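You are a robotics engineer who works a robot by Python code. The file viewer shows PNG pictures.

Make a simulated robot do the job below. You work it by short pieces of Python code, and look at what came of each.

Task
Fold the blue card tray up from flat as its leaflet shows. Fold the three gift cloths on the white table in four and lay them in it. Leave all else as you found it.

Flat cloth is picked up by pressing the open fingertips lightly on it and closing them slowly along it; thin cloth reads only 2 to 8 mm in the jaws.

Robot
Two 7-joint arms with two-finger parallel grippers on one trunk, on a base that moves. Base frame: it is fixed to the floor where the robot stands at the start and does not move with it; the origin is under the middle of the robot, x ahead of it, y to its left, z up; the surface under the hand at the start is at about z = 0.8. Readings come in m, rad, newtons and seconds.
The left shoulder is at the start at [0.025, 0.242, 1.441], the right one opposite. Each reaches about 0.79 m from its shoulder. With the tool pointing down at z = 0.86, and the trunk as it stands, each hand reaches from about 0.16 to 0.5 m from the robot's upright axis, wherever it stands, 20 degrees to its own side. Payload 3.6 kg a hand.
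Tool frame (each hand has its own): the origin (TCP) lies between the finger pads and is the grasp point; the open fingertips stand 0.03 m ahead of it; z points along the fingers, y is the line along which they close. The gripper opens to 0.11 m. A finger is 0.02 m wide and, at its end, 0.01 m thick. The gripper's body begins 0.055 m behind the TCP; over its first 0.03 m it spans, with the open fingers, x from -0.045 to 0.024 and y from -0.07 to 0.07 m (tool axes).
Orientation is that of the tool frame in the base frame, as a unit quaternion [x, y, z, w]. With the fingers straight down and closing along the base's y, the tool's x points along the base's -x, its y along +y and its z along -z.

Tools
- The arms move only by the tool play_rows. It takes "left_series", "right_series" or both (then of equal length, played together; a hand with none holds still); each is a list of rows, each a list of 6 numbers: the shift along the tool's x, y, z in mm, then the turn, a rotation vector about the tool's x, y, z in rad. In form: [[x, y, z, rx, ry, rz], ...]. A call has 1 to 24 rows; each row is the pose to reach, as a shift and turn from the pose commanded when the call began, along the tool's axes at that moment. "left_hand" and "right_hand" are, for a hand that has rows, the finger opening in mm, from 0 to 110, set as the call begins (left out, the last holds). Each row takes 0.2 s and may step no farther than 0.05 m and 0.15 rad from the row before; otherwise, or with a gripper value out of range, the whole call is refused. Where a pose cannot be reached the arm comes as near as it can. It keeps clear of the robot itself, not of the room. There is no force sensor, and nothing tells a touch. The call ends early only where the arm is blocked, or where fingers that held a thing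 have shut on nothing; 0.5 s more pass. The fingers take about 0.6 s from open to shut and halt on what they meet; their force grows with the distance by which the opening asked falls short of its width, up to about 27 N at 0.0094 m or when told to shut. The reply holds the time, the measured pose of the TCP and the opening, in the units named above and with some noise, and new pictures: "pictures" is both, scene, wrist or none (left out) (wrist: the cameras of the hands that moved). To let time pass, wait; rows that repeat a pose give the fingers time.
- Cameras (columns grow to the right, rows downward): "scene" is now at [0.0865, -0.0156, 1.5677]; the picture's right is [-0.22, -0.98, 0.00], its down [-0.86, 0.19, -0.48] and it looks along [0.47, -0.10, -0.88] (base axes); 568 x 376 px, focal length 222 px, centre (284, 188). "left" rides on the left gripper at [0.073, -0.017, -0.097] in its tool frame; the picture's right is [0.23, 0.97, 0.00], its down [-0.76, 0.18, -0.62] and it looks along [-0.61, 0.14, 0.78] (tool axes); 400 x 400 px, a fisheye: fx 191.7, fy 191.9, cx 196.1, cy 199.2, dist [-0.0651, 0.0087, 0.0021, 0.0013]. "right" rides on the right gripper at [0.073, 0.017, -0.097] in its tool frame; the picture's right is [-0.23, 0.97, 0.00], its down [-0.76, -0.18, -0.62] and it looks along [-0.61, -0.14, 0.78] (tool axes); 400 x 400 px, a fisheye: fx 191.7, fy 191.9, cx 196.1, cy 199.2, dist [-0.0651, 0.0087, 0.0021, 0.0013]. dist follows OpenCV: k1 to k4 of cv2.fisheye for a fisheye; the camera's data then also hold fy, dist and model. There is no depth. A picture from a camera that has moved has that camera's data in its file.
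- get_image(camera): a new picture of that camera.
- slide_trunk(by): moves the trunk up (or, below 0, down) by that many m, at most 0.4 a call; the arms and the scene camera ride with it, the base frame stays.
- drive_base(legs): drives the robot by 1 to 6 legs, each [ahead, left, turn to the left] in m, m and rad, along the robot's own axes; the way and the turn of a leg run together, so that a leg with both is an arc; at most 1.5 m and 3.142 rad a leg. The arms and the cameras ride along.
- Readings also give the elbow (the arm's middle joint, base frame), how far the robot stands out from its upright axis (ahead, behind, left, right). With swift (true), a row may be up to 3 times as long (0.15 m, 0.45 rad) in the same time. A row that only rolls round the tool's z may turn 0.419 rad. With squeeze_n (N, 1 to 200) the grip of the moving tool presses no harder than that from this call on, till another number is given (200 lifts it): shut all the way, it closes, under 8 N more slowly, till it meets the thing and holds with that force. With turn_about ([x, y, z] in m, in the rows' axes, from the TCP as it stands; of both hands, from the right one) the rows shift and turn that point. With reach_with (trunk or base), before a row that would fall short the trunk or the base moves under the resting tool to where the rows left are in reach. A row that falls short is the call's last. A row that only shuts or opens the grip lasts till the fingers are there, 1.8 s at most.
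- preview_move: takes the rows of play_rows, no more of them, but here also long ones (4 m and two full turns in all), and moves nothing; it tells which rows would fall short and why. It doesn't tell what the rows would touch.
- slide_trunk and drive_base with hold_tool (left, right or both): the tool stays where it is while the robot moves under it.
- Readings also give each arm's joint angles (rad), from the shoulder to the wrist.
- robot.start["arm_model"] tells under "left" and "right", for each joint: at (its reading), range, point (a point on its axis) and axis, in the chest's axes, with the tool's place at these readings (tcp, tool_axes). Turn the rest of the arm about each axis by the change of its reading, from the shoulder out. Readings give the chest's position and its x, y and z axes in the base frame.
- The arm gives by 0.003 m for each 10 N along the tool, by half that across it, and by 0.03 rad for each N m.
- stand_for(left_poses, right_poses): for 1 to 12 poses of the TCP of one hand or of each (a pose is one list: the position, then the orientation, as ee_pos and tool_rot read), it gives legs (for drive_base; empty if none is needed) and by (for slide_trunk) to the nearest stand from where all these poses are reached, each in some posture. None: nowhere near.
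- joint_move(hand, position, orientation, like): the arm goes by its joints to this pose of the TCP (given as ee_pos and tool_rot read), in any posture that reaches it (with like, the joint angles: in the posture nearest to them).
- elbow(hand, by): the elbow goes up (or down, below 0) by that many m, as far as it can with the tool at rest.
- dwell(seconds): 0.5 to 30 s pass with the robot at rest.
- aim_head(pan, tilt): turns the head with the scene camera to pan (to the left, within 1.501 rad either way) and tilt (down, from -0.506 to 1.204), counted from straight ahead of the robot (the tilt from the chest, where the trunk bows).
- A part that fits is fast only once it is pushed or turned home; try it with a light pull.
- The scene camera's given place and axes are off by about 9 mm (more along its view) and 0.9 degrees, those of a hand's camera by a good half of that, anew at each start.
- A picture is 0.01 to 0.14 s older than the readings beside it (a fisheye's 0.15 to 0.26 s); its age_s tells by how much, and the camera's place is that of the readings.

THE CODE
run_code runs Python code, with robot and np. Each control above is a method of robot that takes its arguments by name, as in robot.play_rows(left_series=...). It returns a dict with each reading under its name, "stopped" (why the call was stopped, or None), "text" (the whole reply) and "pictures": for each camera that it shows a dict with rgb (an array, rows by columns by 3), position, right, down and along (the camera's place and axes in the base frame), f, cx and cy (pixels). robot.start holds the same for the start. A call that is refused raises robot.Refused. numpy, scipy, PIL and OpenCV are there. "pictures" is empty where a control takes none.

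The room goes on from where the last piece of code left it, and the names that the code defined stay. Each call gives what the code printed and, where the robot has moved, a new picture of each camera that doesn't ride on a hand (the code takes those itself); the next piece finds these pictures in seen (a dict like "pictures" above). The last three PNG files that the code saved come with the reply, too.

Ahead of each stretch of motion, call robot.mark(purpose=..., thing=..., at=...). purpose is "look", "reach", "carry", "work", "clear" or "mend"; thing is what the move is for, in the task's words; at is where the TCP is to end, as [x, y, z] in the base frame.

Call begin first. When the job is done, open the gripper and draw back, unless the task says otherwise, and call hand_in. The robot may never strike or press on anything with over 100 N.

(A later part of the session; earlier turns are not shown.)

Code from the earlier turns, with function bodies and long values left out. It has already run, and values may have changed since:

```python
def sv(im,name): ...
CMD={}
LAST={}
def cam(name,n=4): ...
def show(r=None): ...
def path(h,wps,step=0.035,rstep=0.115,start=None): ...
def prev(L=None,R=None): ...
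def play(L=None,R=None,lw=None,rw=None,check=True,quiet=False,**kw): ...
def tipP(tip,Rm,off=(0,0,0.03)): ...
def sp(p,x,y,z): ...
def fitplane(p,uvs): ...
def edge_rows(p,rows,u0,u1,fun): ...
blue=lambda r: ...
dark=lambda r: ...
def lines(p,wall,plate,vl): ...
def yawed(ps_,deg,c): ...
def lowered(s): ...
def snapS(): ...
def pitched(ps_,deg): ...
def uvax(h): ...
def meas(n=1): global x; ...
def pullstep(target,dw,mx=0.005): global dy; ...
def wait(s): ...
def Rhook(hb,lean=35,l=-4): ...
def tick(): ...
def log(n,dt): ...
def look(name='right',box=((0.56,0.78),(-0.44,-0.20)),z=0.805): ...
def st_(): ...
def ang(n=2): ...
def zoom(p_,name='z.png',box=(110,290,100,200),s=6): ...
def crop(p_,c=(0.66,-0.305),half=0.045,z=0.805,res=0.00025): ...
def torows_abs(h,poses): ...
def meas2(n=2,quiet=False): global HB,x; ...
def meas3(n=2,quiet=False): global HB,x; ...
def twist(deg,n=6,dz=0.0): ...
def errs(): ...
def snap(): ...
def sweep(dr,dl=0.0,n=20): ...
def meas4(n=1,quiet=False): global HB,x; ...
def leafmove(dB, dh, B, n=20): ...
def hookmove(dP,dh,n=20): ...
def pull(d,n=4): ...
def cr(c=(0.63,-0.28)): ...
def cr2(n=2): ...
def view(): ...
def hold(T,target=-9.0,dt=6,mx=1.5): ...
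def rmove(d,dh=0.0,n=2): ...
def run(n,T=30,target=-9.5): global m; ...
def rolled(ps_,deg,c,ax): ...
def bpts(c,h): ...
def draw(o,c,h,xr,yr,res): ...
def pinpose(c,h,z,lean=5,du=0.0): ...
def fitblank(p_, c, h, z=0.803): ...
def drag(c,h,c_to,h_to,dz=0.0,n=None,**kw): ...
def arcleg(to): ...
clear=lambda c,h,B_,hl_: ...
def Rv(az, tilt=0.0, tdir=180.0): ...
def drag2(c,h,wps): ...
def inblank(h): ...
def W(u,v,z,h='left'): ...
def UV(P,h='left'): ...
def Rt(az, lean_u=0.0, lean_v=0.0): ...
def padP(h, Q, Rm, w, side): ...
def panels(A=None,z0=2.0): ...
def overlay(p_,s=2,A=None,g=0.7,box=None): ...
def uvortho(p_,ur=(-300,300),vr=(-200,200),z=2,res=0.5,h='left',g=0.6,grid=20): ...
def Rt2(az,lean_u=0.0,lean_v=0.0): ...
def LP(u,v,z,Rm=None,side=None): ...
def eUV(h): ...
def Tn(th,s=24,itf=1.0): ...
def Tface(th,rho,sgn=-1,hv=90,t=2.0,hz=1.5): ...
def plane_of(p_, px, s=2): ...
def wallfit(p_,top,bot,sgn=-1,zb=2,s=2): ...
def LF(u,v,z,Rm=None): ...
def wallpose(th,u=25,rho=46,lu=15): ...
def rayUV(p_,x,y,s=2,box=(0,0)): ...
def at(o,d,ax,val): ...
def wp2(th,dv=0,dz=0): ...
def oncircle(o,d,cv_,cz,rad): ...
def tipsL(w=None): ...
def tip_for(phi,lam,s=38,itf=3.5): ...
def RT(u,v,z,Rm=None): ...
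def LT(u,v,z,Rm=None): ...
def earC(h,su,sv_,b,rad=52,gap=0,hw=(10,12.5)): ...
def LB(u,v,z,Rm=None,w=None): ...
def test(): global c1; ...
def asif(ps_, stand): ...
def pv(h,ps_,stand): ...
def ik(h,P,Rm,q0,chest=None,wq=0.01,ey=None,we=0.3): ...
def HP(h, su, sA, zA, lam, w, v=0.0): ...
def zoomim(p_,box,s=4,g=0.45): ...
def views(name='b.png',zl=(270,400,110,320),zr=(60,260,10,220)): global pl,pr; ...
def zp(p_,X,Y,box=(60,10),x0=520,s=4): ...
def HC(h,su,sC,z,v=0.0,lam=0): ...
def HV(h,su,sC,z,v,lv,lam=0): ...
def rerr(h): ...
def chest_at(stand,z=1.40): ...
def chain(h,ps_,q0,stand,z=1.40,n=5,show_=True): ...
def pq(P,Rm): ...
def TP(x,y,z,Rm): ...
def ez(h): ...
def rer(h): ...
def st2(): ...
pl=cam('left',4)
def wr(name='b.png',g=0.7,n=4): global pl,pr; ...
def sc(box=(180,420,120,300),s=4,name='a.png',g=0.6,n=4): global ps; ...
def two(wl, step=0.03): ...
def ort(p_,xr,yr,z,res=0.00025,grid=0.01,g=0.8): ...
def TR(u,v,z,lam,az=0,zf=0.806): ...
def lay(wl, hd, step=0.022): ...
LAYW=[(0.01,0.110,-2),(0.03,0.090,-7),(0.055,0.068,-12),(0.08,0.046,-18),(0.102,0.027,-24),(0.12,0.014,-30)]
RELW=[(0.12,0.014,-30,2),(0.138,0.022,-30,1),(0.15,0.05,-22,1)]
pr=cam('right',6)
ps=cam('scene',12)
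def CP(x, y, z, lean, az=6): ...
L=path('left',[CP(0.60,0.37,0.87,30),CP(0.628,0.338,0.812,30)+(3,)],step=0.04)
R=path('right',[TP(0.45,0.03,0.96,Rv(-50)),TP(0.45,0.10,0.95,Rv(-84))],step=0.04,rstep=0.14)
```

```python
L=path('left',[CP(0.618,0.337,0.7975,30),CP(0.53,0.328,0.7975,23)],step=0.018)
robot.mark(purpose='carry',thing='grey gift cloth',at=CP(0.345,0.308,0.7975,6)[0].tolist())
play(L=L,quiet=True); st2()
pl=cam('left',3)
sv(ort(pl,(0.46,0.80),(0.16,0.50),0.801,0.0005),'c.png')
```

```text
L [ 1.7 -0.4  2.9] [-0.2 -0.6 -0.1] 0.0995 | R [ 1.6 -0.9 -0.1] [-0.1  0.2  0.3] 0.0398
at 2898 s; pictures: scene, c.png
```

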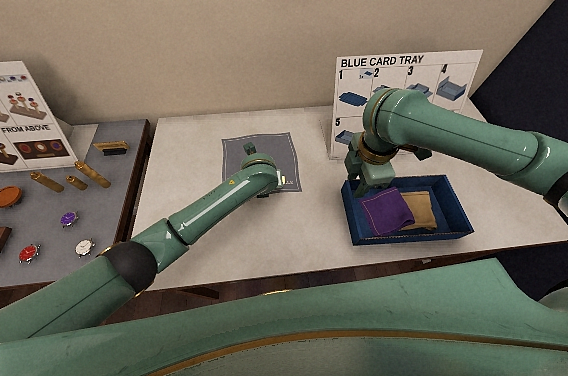

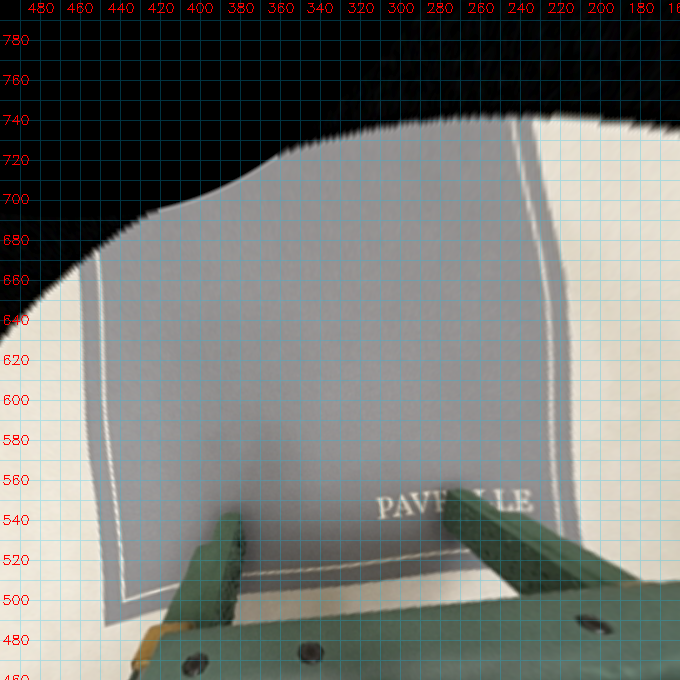

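```python
L=path('left',[CP(0.365,0.311,0.7975,8),CP(0.355,0.310,0.7975,7)],step=0.022)
print(prev(L,None))
play(L=L,quiet=True); st2()
L=path('left',[CP(0.355,0.310,0.83,7),TP(0.39,0.38,0.89,Rv(45)),TP(0.446,0.422,0.89,Rv(96))],step=0.04,rstep=0.14)
R=path('right',[TP(0.468,0.19,0.93,Rv(-84))+(len(L)-3,),TP(0.468,0.222,0.89,Rv(-84))+(3,)])
print(len(L),len(R),prev(L,R))
robot.mark(purpose='reach',thing='grey gift cloth',at=L[-1][0].tolist())
play(L=L[:1],R=R[:1],quiet=True)
play(L=L[1:],R=R[1:],lw=40,rw=40,quiet=True); st2()
wr(n=6)
sv(np.hstack([ort(pl,(0.30,0.61),(0.35,0.48),0.800,0.00035),ort(pr,(0.30,0.61),(0.17,0.30),0.802,0.00035)]),'c.png')
```

```text
every row is in reach
L [ 1.8 -0.7  4. ] [-0.2 -0.6 -0. ] 0.0995 | R [ 1.8 -0.9 -0.2] [-0.1  0.2  0.3] 0.0398
13 13 every row is in reach
L [ 1.5  1.1 -0.9] [-0.2 -0.   0.3] 0.0401 | R [ 1.2  0.  -0.4] [-0.3  0.1  0.5] 0.0398
at 2904 s; pictures: scene, b.png, c.png
```

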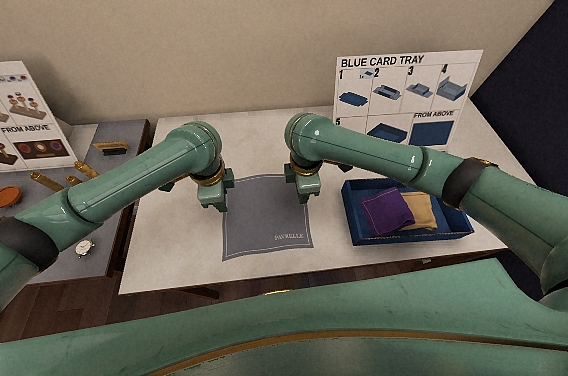

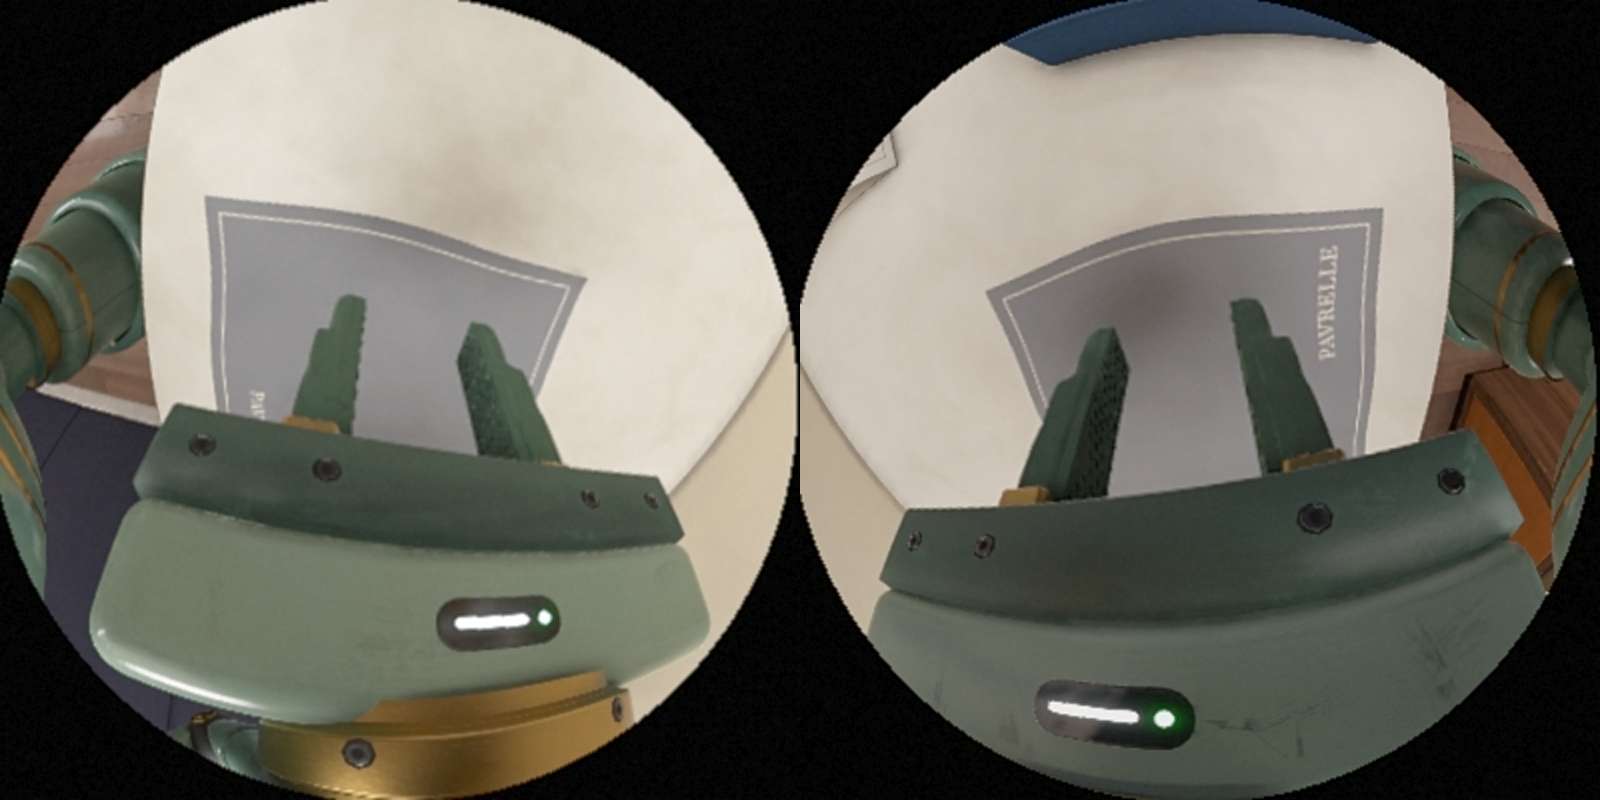

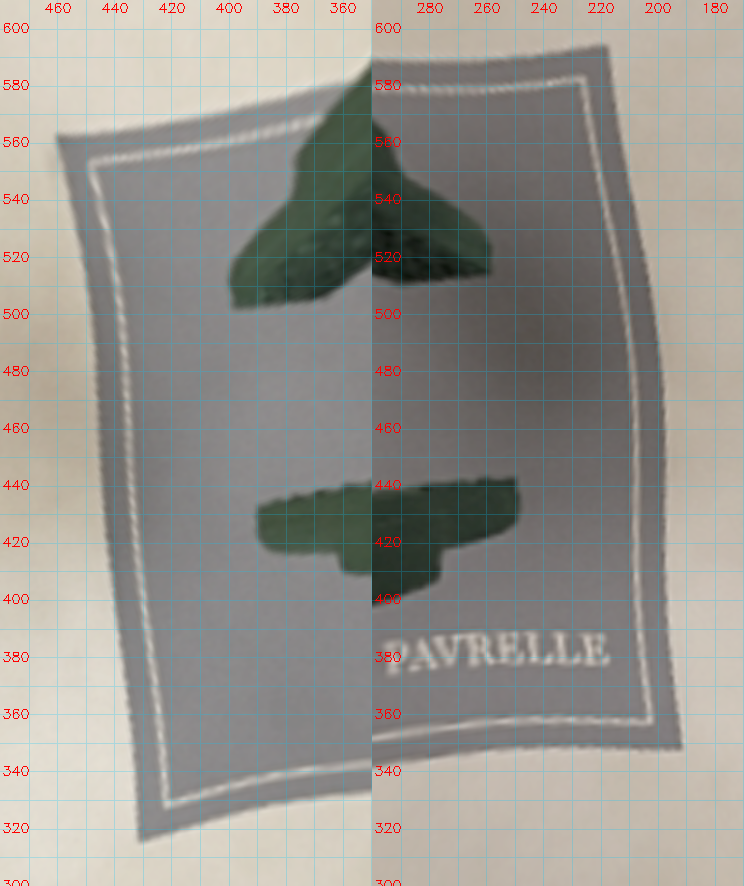

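```python
RYL,RYR=Rv(96.3),Rv(-83.7)
gl,gr=(0.4405,0.421),(0.470,0.221)
L=path('left',[TP(*gl,0.815,RYL)+(3,),TP(*gl,0.805,RYL),TP(*gl,0.7975,RYL)+(2,)]); R=path('right',[TP(*gr,0.817,RYR)+(3,),TP(*gr,0.807,RYR),TP(*gr,0.7995,RYR)+(2,)])
robot.mark(purpose='reach',thing='grey gift cloth',at=L[-1][0].tolist())
play(L=L,R=R,quiet=True); st2()
wr(n=6)
sv(np.hstack([ort(pl,(0.30,0.61),(0.35,0.48),0.800,0.00035),ort(pr,(0.30,0.61),(0.17,0.30),0.802,0.00035)]),'c.png')
```

```text
L [0.7 0.6 3.1] [-0.2 -0.  -0.2] 0.04 | R [ 1.  -0.4  2.5] [-0.2 -0.2  0.3] 0.0399
at 2906 s; pictures: scene, b.png, c.png
```

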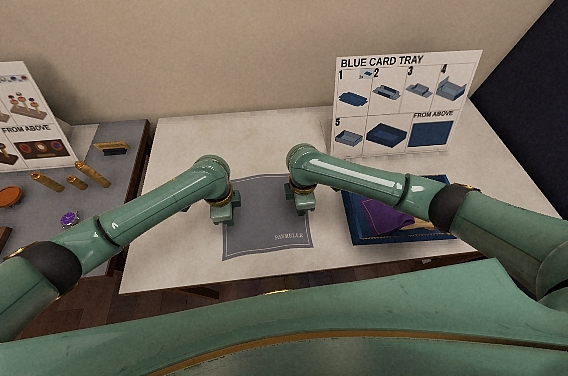

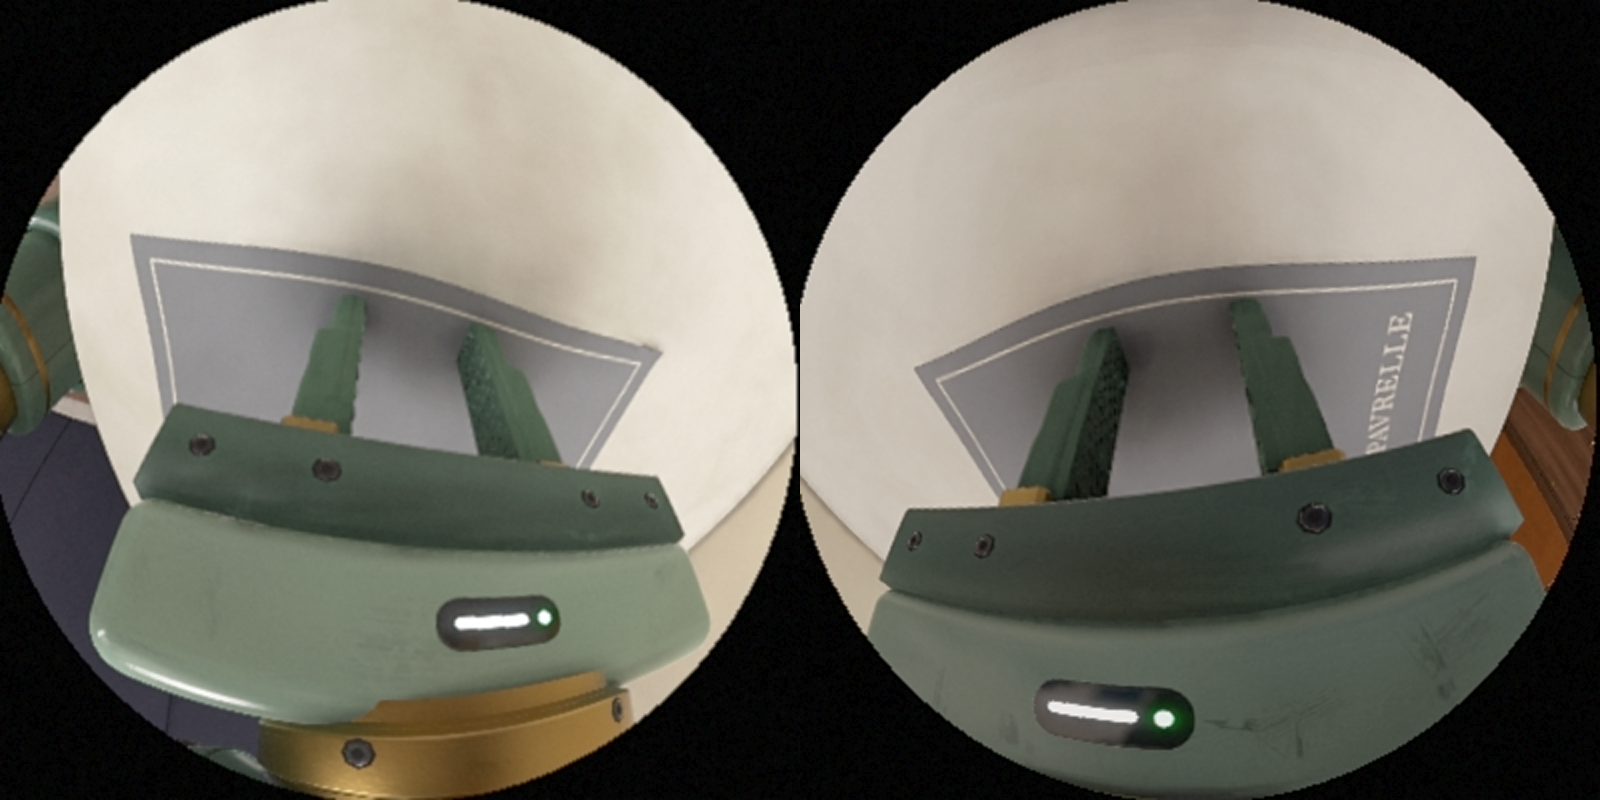

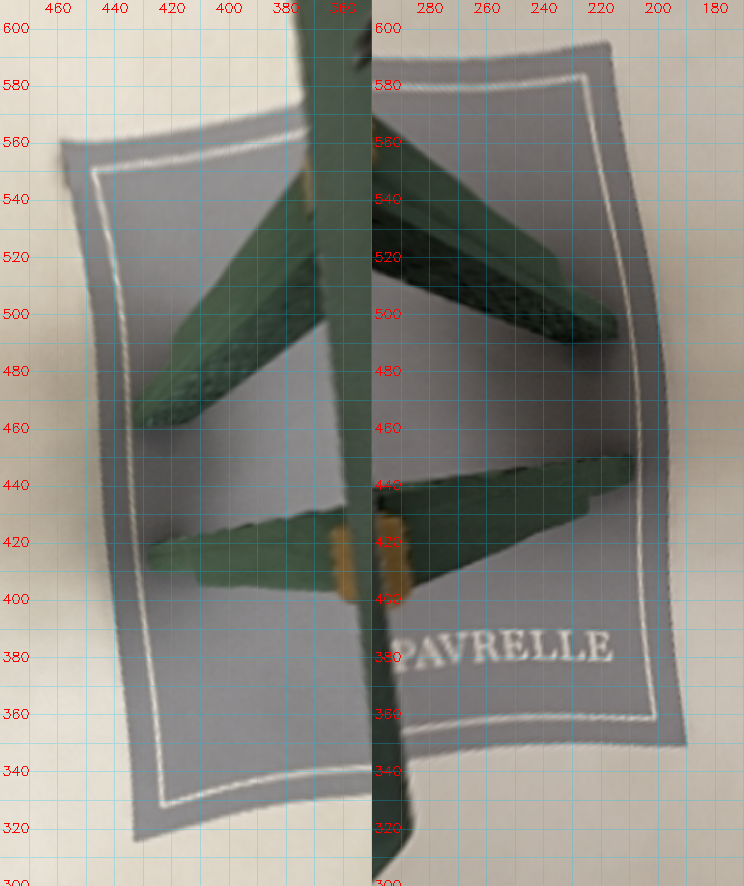

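```python
robot.mark(purpose='work',thing='grey gift cloth',at=CMD['left'][0].tolist())
play(L=path('left',[TP(*gl,0.798,RYL)])*7,R=[CMD['right']]*7,lw=0,rw=0,squeeze_n=7.5,quiet=True); st2(); print(LAST['t'])
wr(n=6)
sv(np.hstack([ort(pl,(0.30,0.61),(0.35,0.48),0.800,0.00035),ort(pr,(0.30,0.61),(0.17,0.30),0.802,0.00035)]),'c.png')
```

```text
L [1.5 0.1 2.4] [-0.3 -0.  -0.1] 0.0022 | R [ 1.3 -0.1  2.5] [-0.1 -0.2  0.2] 0.0022
2909.9
at 2910 s; pictures: scene, b.png, c.png
```

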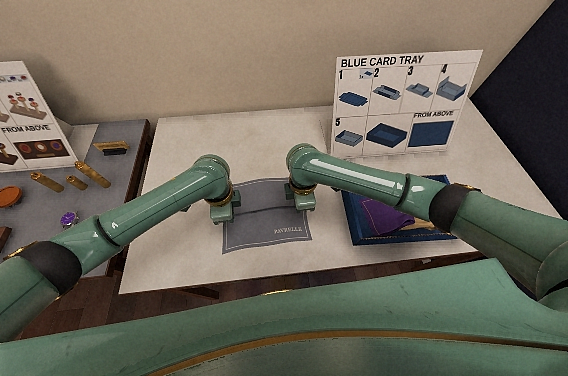

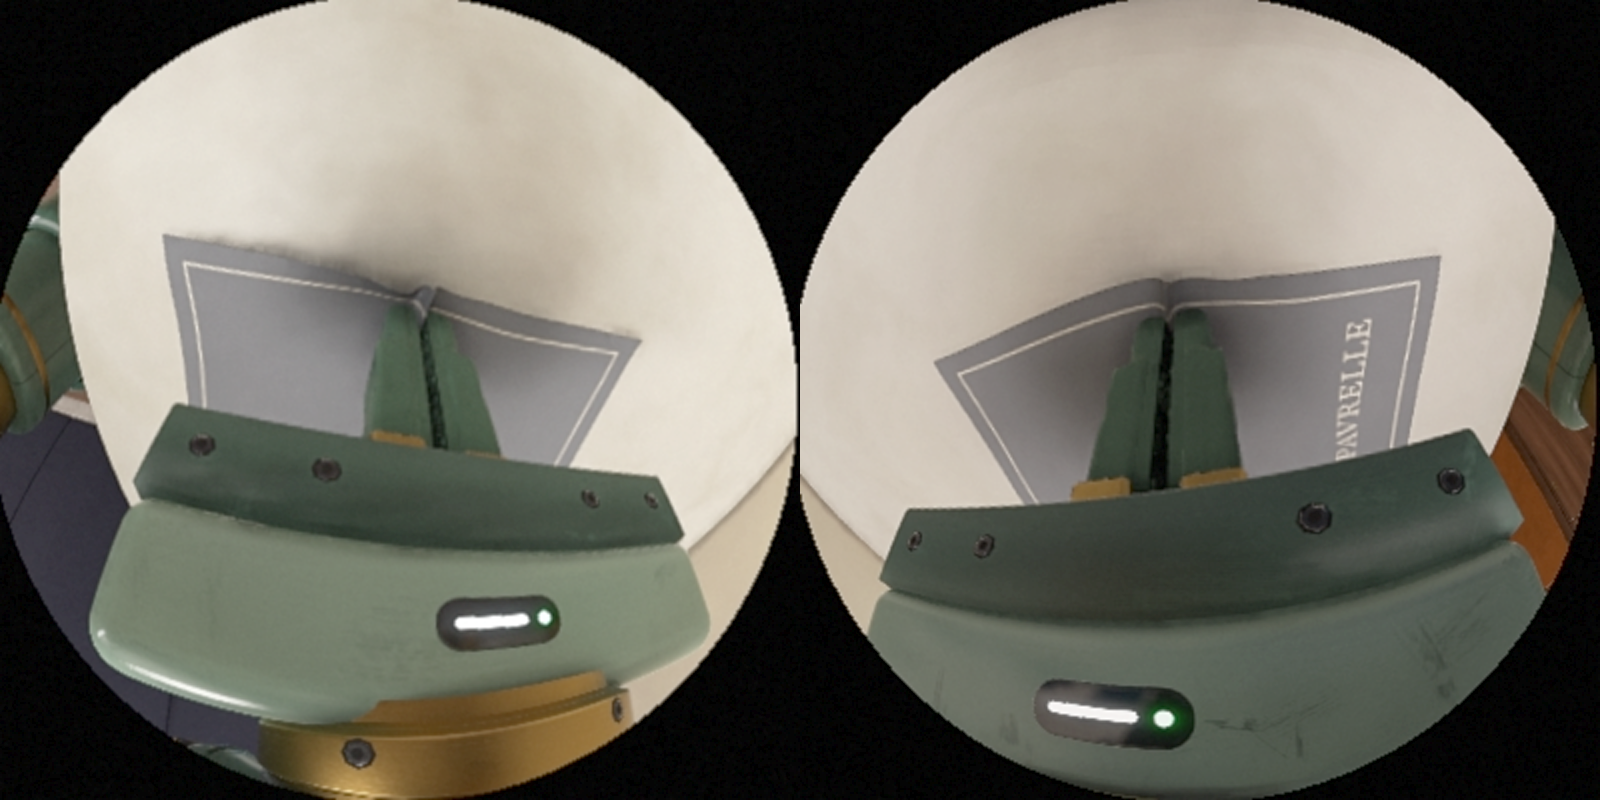

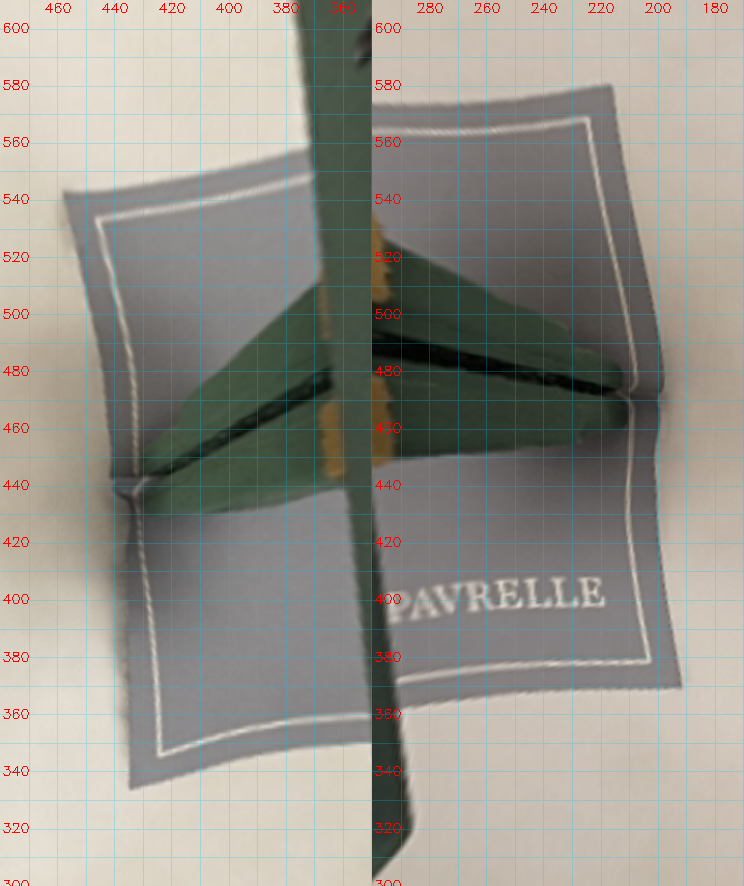

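```python
L,R=two([(0,0,0.02,0,2),(0.002,0,0.08,0,3),(0.015,-0.005,0.125,0,2),(0.04,-0.012,0.132,0,2),(0.046,-0.014,0.125,0,2)],step=0.035)
robot.mark(purpose='work',thing='grey gift cloth',at=L[-1][0].tolist())
play(L=L,R=R,lw=0,rw=0,squeeze_n=20,quiet=True); st2()
if min(LAST['left_width'],LAST['right_width'])>0.0012:
    LAY0={h:CMD[h][0]+CMD[h][1][:,2]*0.03 for h in('left','right')}
    L,R=lay(LAYW,6.3)
    robot.mark(purpose='work',thing='grey gift cloth',at=L[-1][0].tolist())
    play(L=L,R=R,quiet=True); st2()
wr(n=3); sc((150,450,90,300),3)
```

```text
L [ 0.8  0.8 -0.3] [-0.2 -0.  -0.2] 0.0021 | R [ 1.3 -0.4  0. ] [0.  0.  0.2] 0.0021
L [ 0.6  0.2 -0.6] [-0.3  0.3 -0.1] 0.0021 | R [ 1.4 -0.9 -0.2] [-0.1  0.3  0.4] 0.002
at 2916 s; pictures: scene, b.png, a.png
```

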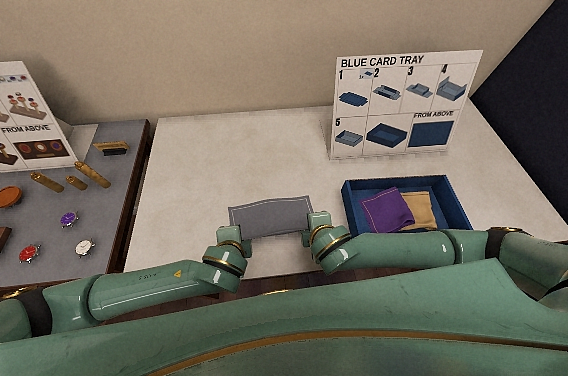

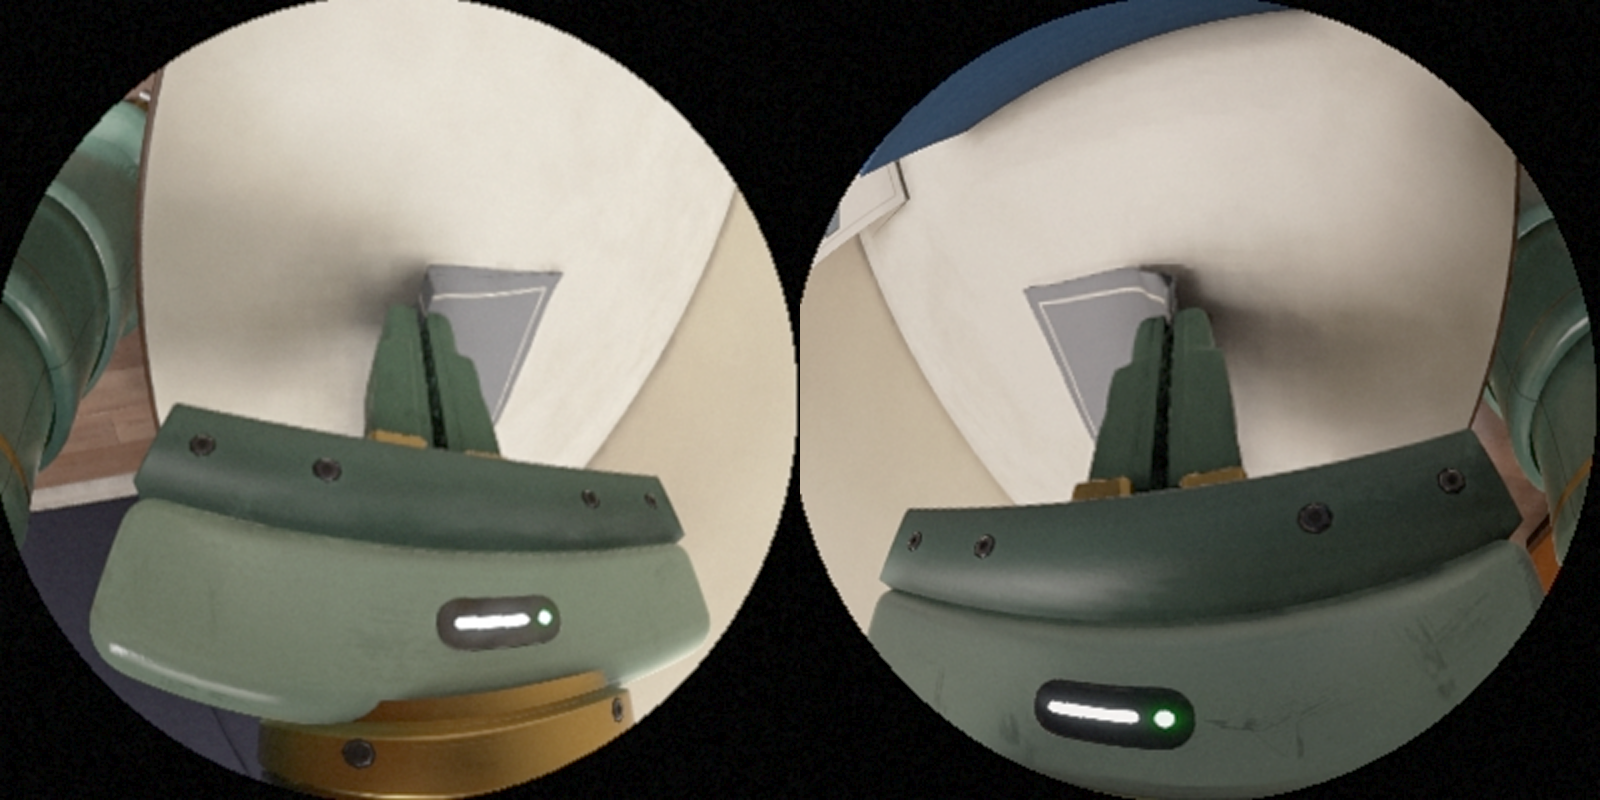

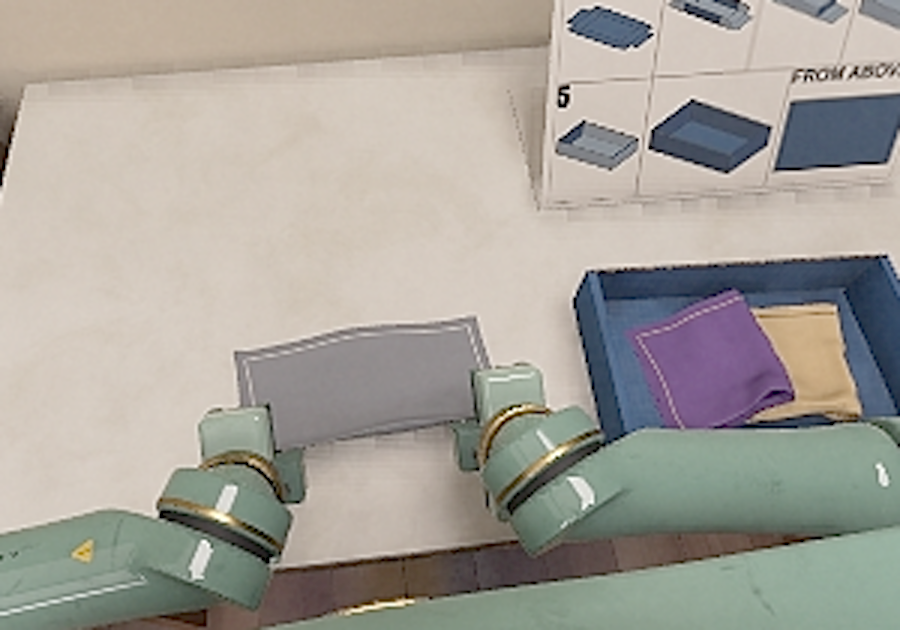

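```python
L,R=lay(RELW,6.3,step=0.035)
L2=path('left',[TP(0.35,0.47,0.92,Rv(90,8,185)),TP(0.40,0.54,0.95,Rv(85))],step=0.035,rstep=0.14,start=L[-1])
R2=path('right',[TP(0.385,0.225,0.90,Rv(-55,5,185)),TP(0.427,0.30,0.885,Rv(7))],step=0.04,rstep=0.14,start=R[-1])
print(len(L),len(L2),len(R2),prev(L+L2,R+R2))
robot.mark(purpose='clear',thing='grey gift cloth',at=L[-1][0].tolist())
play(L=L,R=R,lw=24,rw=24,quiet=True)
robot.mark(purpose='reach',thing='grey gift cloth',at=R2[-1][0].tolist())
play(L=L2,R=R2,lw=60,rw=56,quiet=True); st2()
wr(n=6)
sv(ort(pr,(0.33,0.53),(0.14,0.45),0.803,0.0003),'c.png')
```

```text
5 7 13 every row is in reach
L [ 0.8  0.2 -1. ] [-0.2  0.   0.1] 0.0601 | R [ 1.7 -0.4 -0.3] [-0.   0.2  0.3] 0.056
at 2921 s; pictures: scene, b.png, c.png
```

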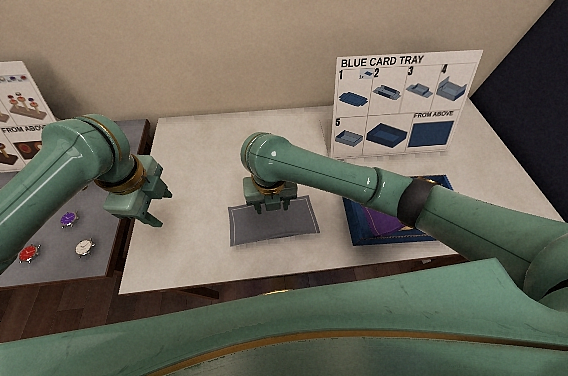

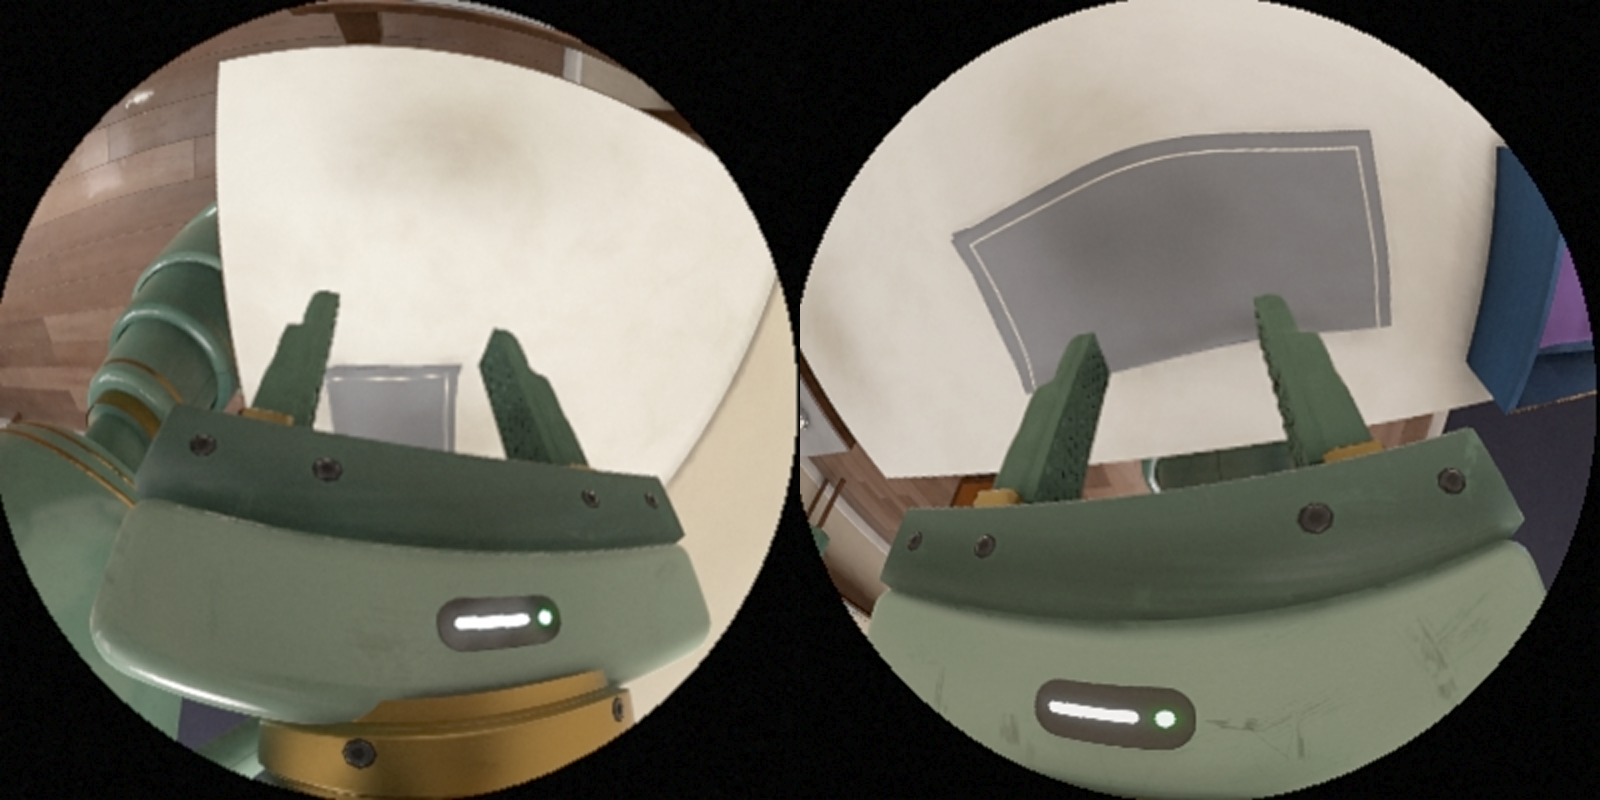

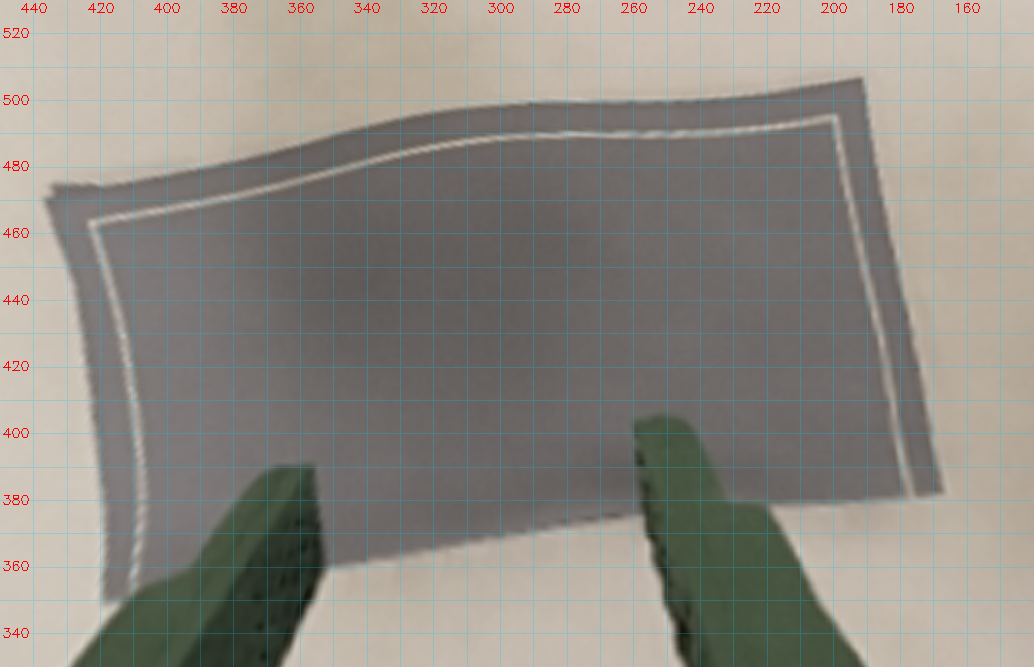

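```python
Rm2=Rv(8.3); g2=(0.4285,0.3035)
R=path('right',[TP(*g2,0.816,Rm2)+(3,),TP(*g2,0.806,Rm2),TP(*g2,0.7982,Rm2)+(2,)])
robot.mark(purpose='reach',thing='grey gift cloth',at=R[-1][0].tolist())
play(R=R,rw=60,quiet=True); st2()
e=ez('right')[2]
if 2.5<e<4.8:
    robot.mark(purpose='work',thing='grey gift cloth',at=R[-1][0].tolist())
    play(R=[CMD['right']]*7,rw=0,squeeze_n=7.5,quiet=True); st2()
wr(n=6,g=0.6)
sv(ort(pr,(0.33,0.53),(0.14,0.45),0.803,0.0003,g=0.6),'c.png')
```

```text
L [ 0.1 -0.3 -0.6] [-0.2  0.   0.1] 0.0601 | R [ 1.1 -0.3  3.7] [ 0.2 -0.2  0.1] 0.0598
L [ 0.3  0.  -0.7] [-0.2  0.   0.1] 0.0601 | R [ 1.5 -0.3  3.7] [-0.1 -0.2  0.4] 0.0026
at 2928 s; pictures: scene, b.png, c.png
```

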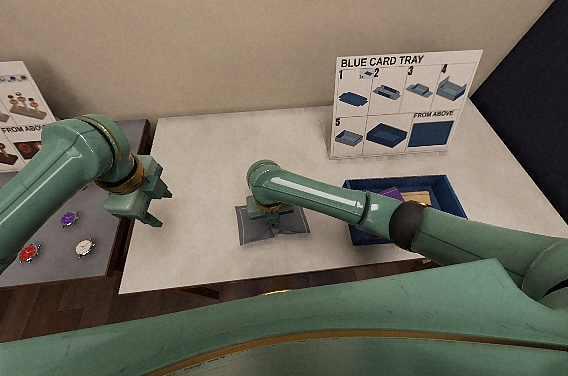

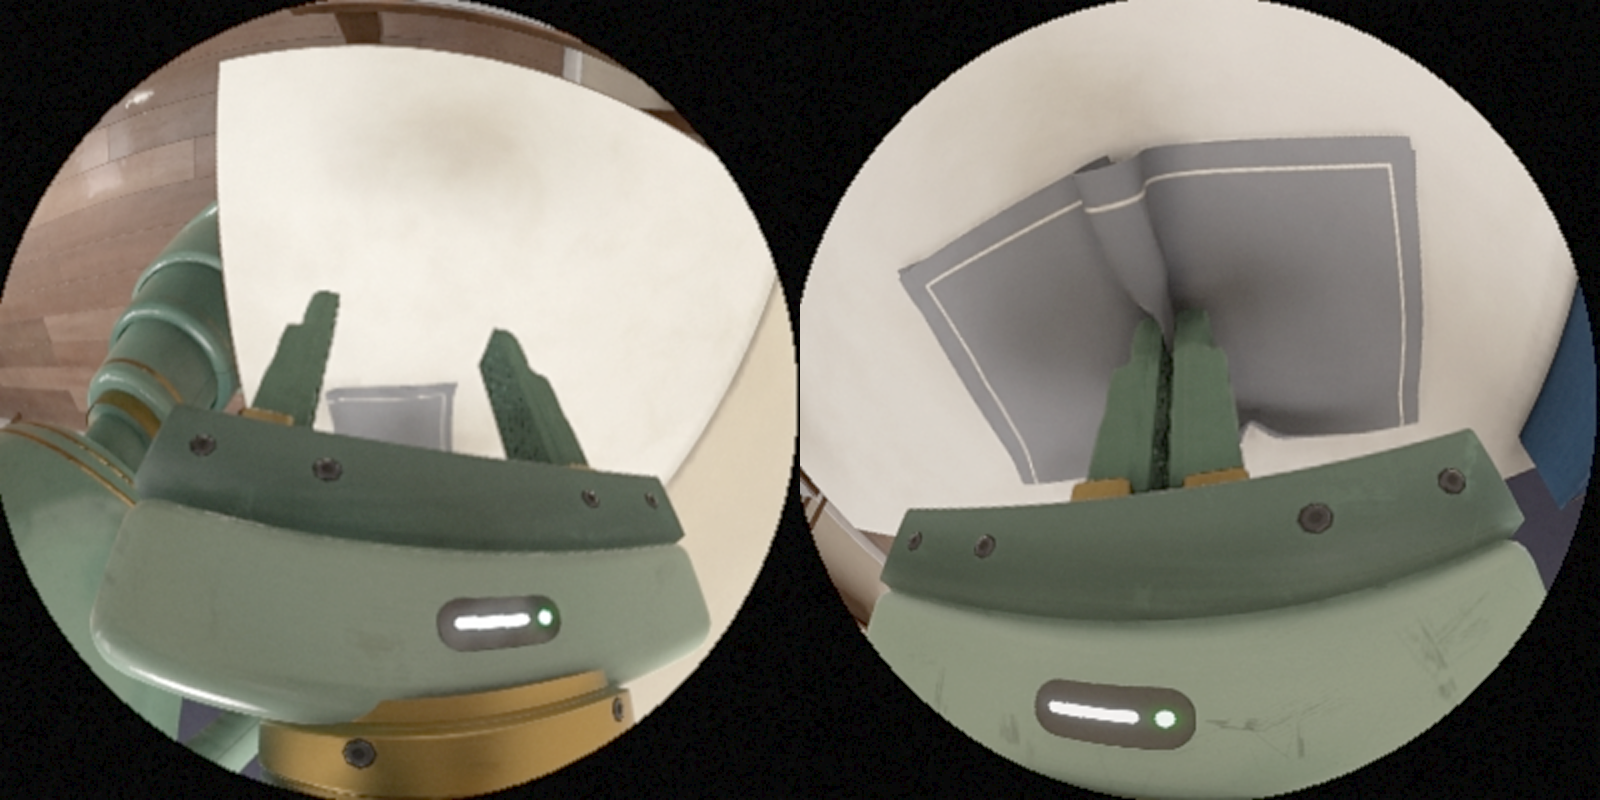

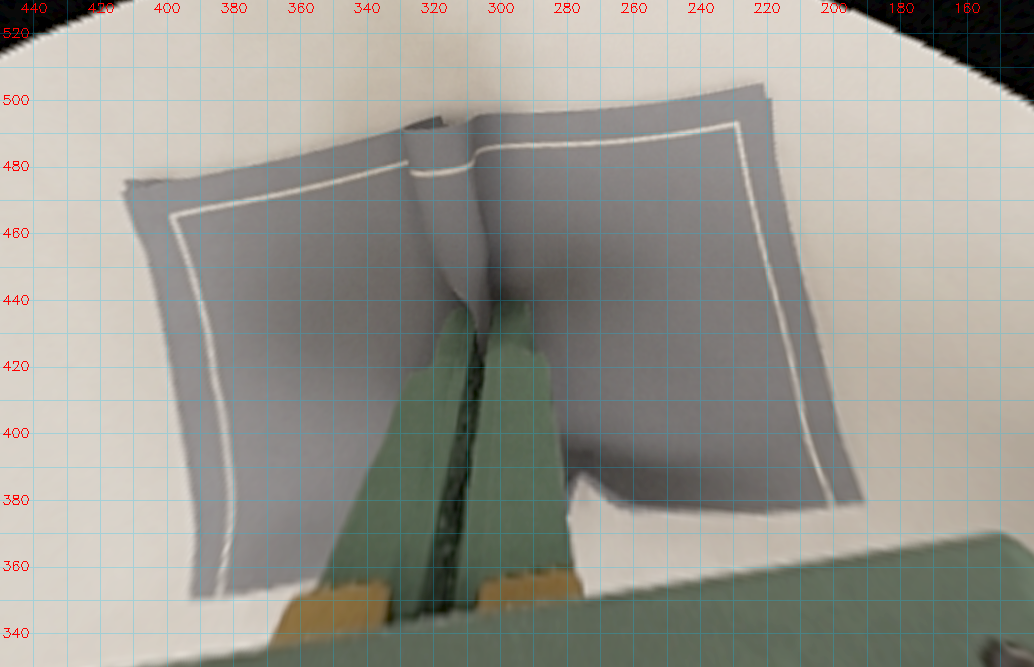

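```python
R=path('right',[TP(*g2,0.803,Rm2),TP(*g2,0.82,Rm2)+(2,),TP(*g2,0.85,Rm2)+(2,)])
play(R=R,rw=0,squeeze_n=200,quiet=True); st2()
wr(n=4,g=0.6); sc((200,360,140,270),6,g=0.6)
```

```text
L [ 0.7  0.2 -1.1] [-0.2  0.   0.1] 0.0601 | R [ 1.  -0.3 -0.4] [-0.2  0.1  0.3] 0.0026
at 2930 s; pictures: scene, b.png, a.png
```

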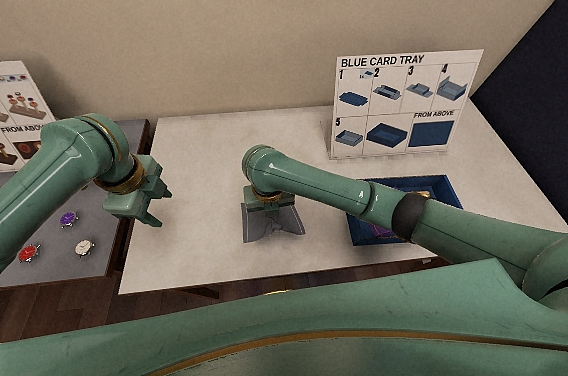

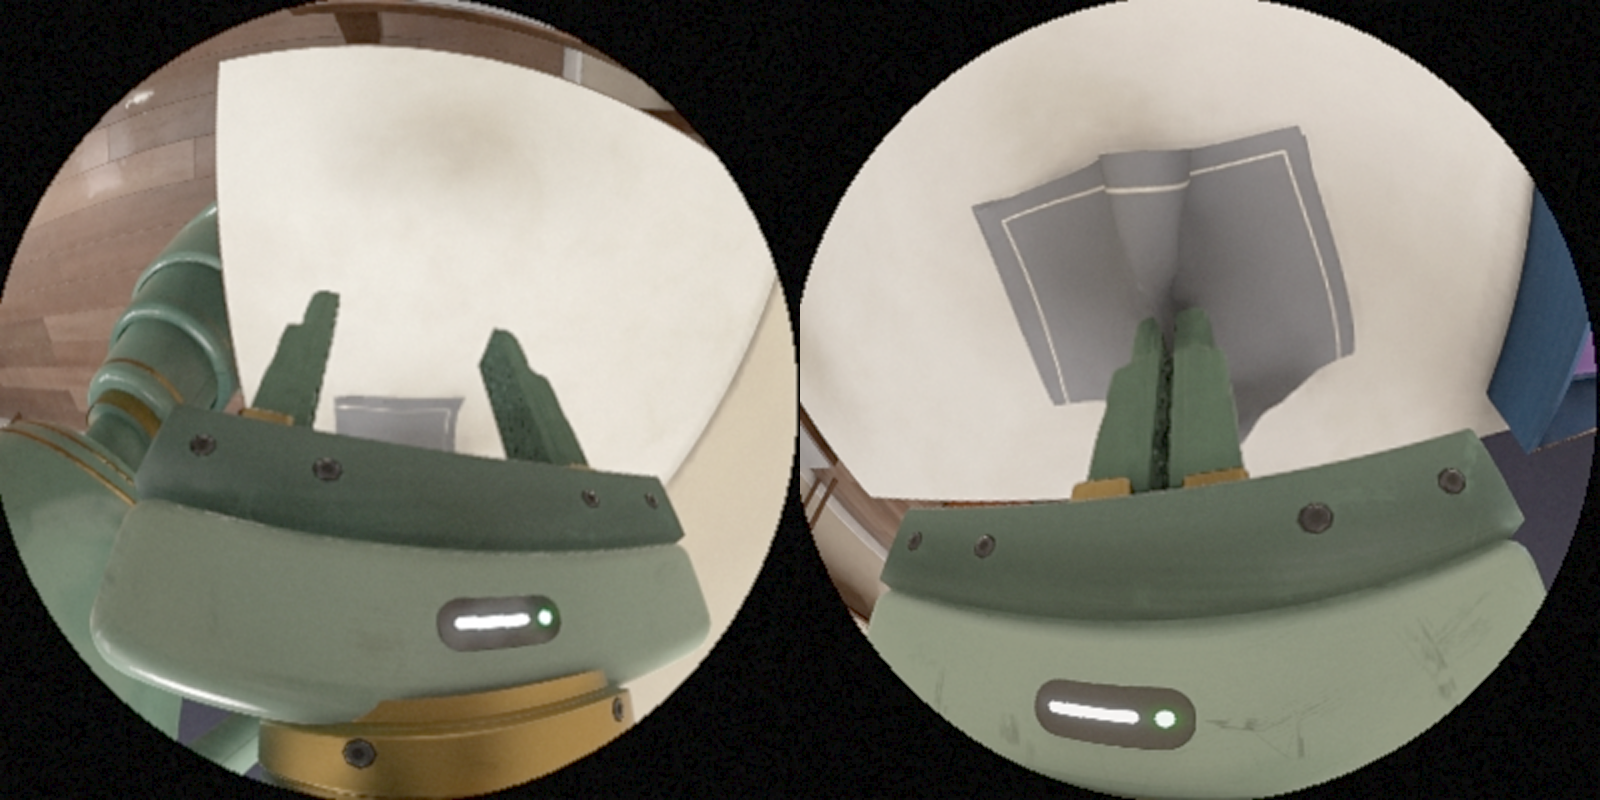

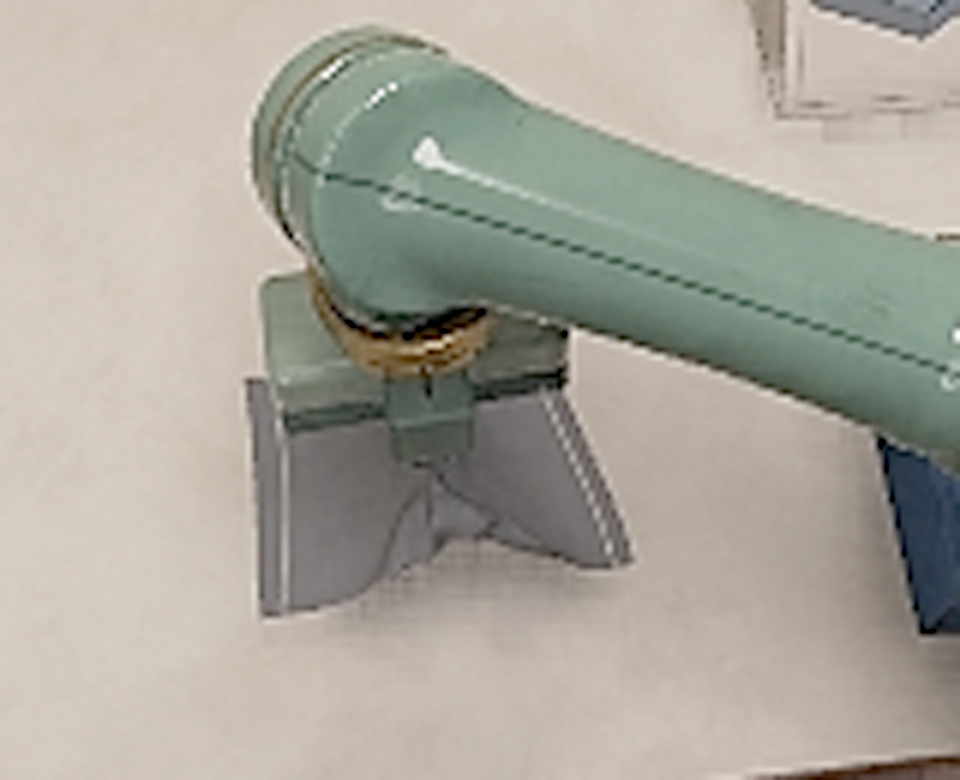

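```python
R=path('right',[TP(0.43,0.302,0.925,Rm2)+(4,)])
play(R=R,quiet=True); st2()
wr(n=4,g=0.6); sc((200,360,140,270),6,g=0.6)
```

```text
L [ 0.7  0.  -1.3] [-0.2  0.   0.1] 0.0601 | R [ 0.9 -0.4  0.2] [-0.2  0.2  0.2] 0.0026
at 2933 s; pictures: scene, b.png, a.png
```

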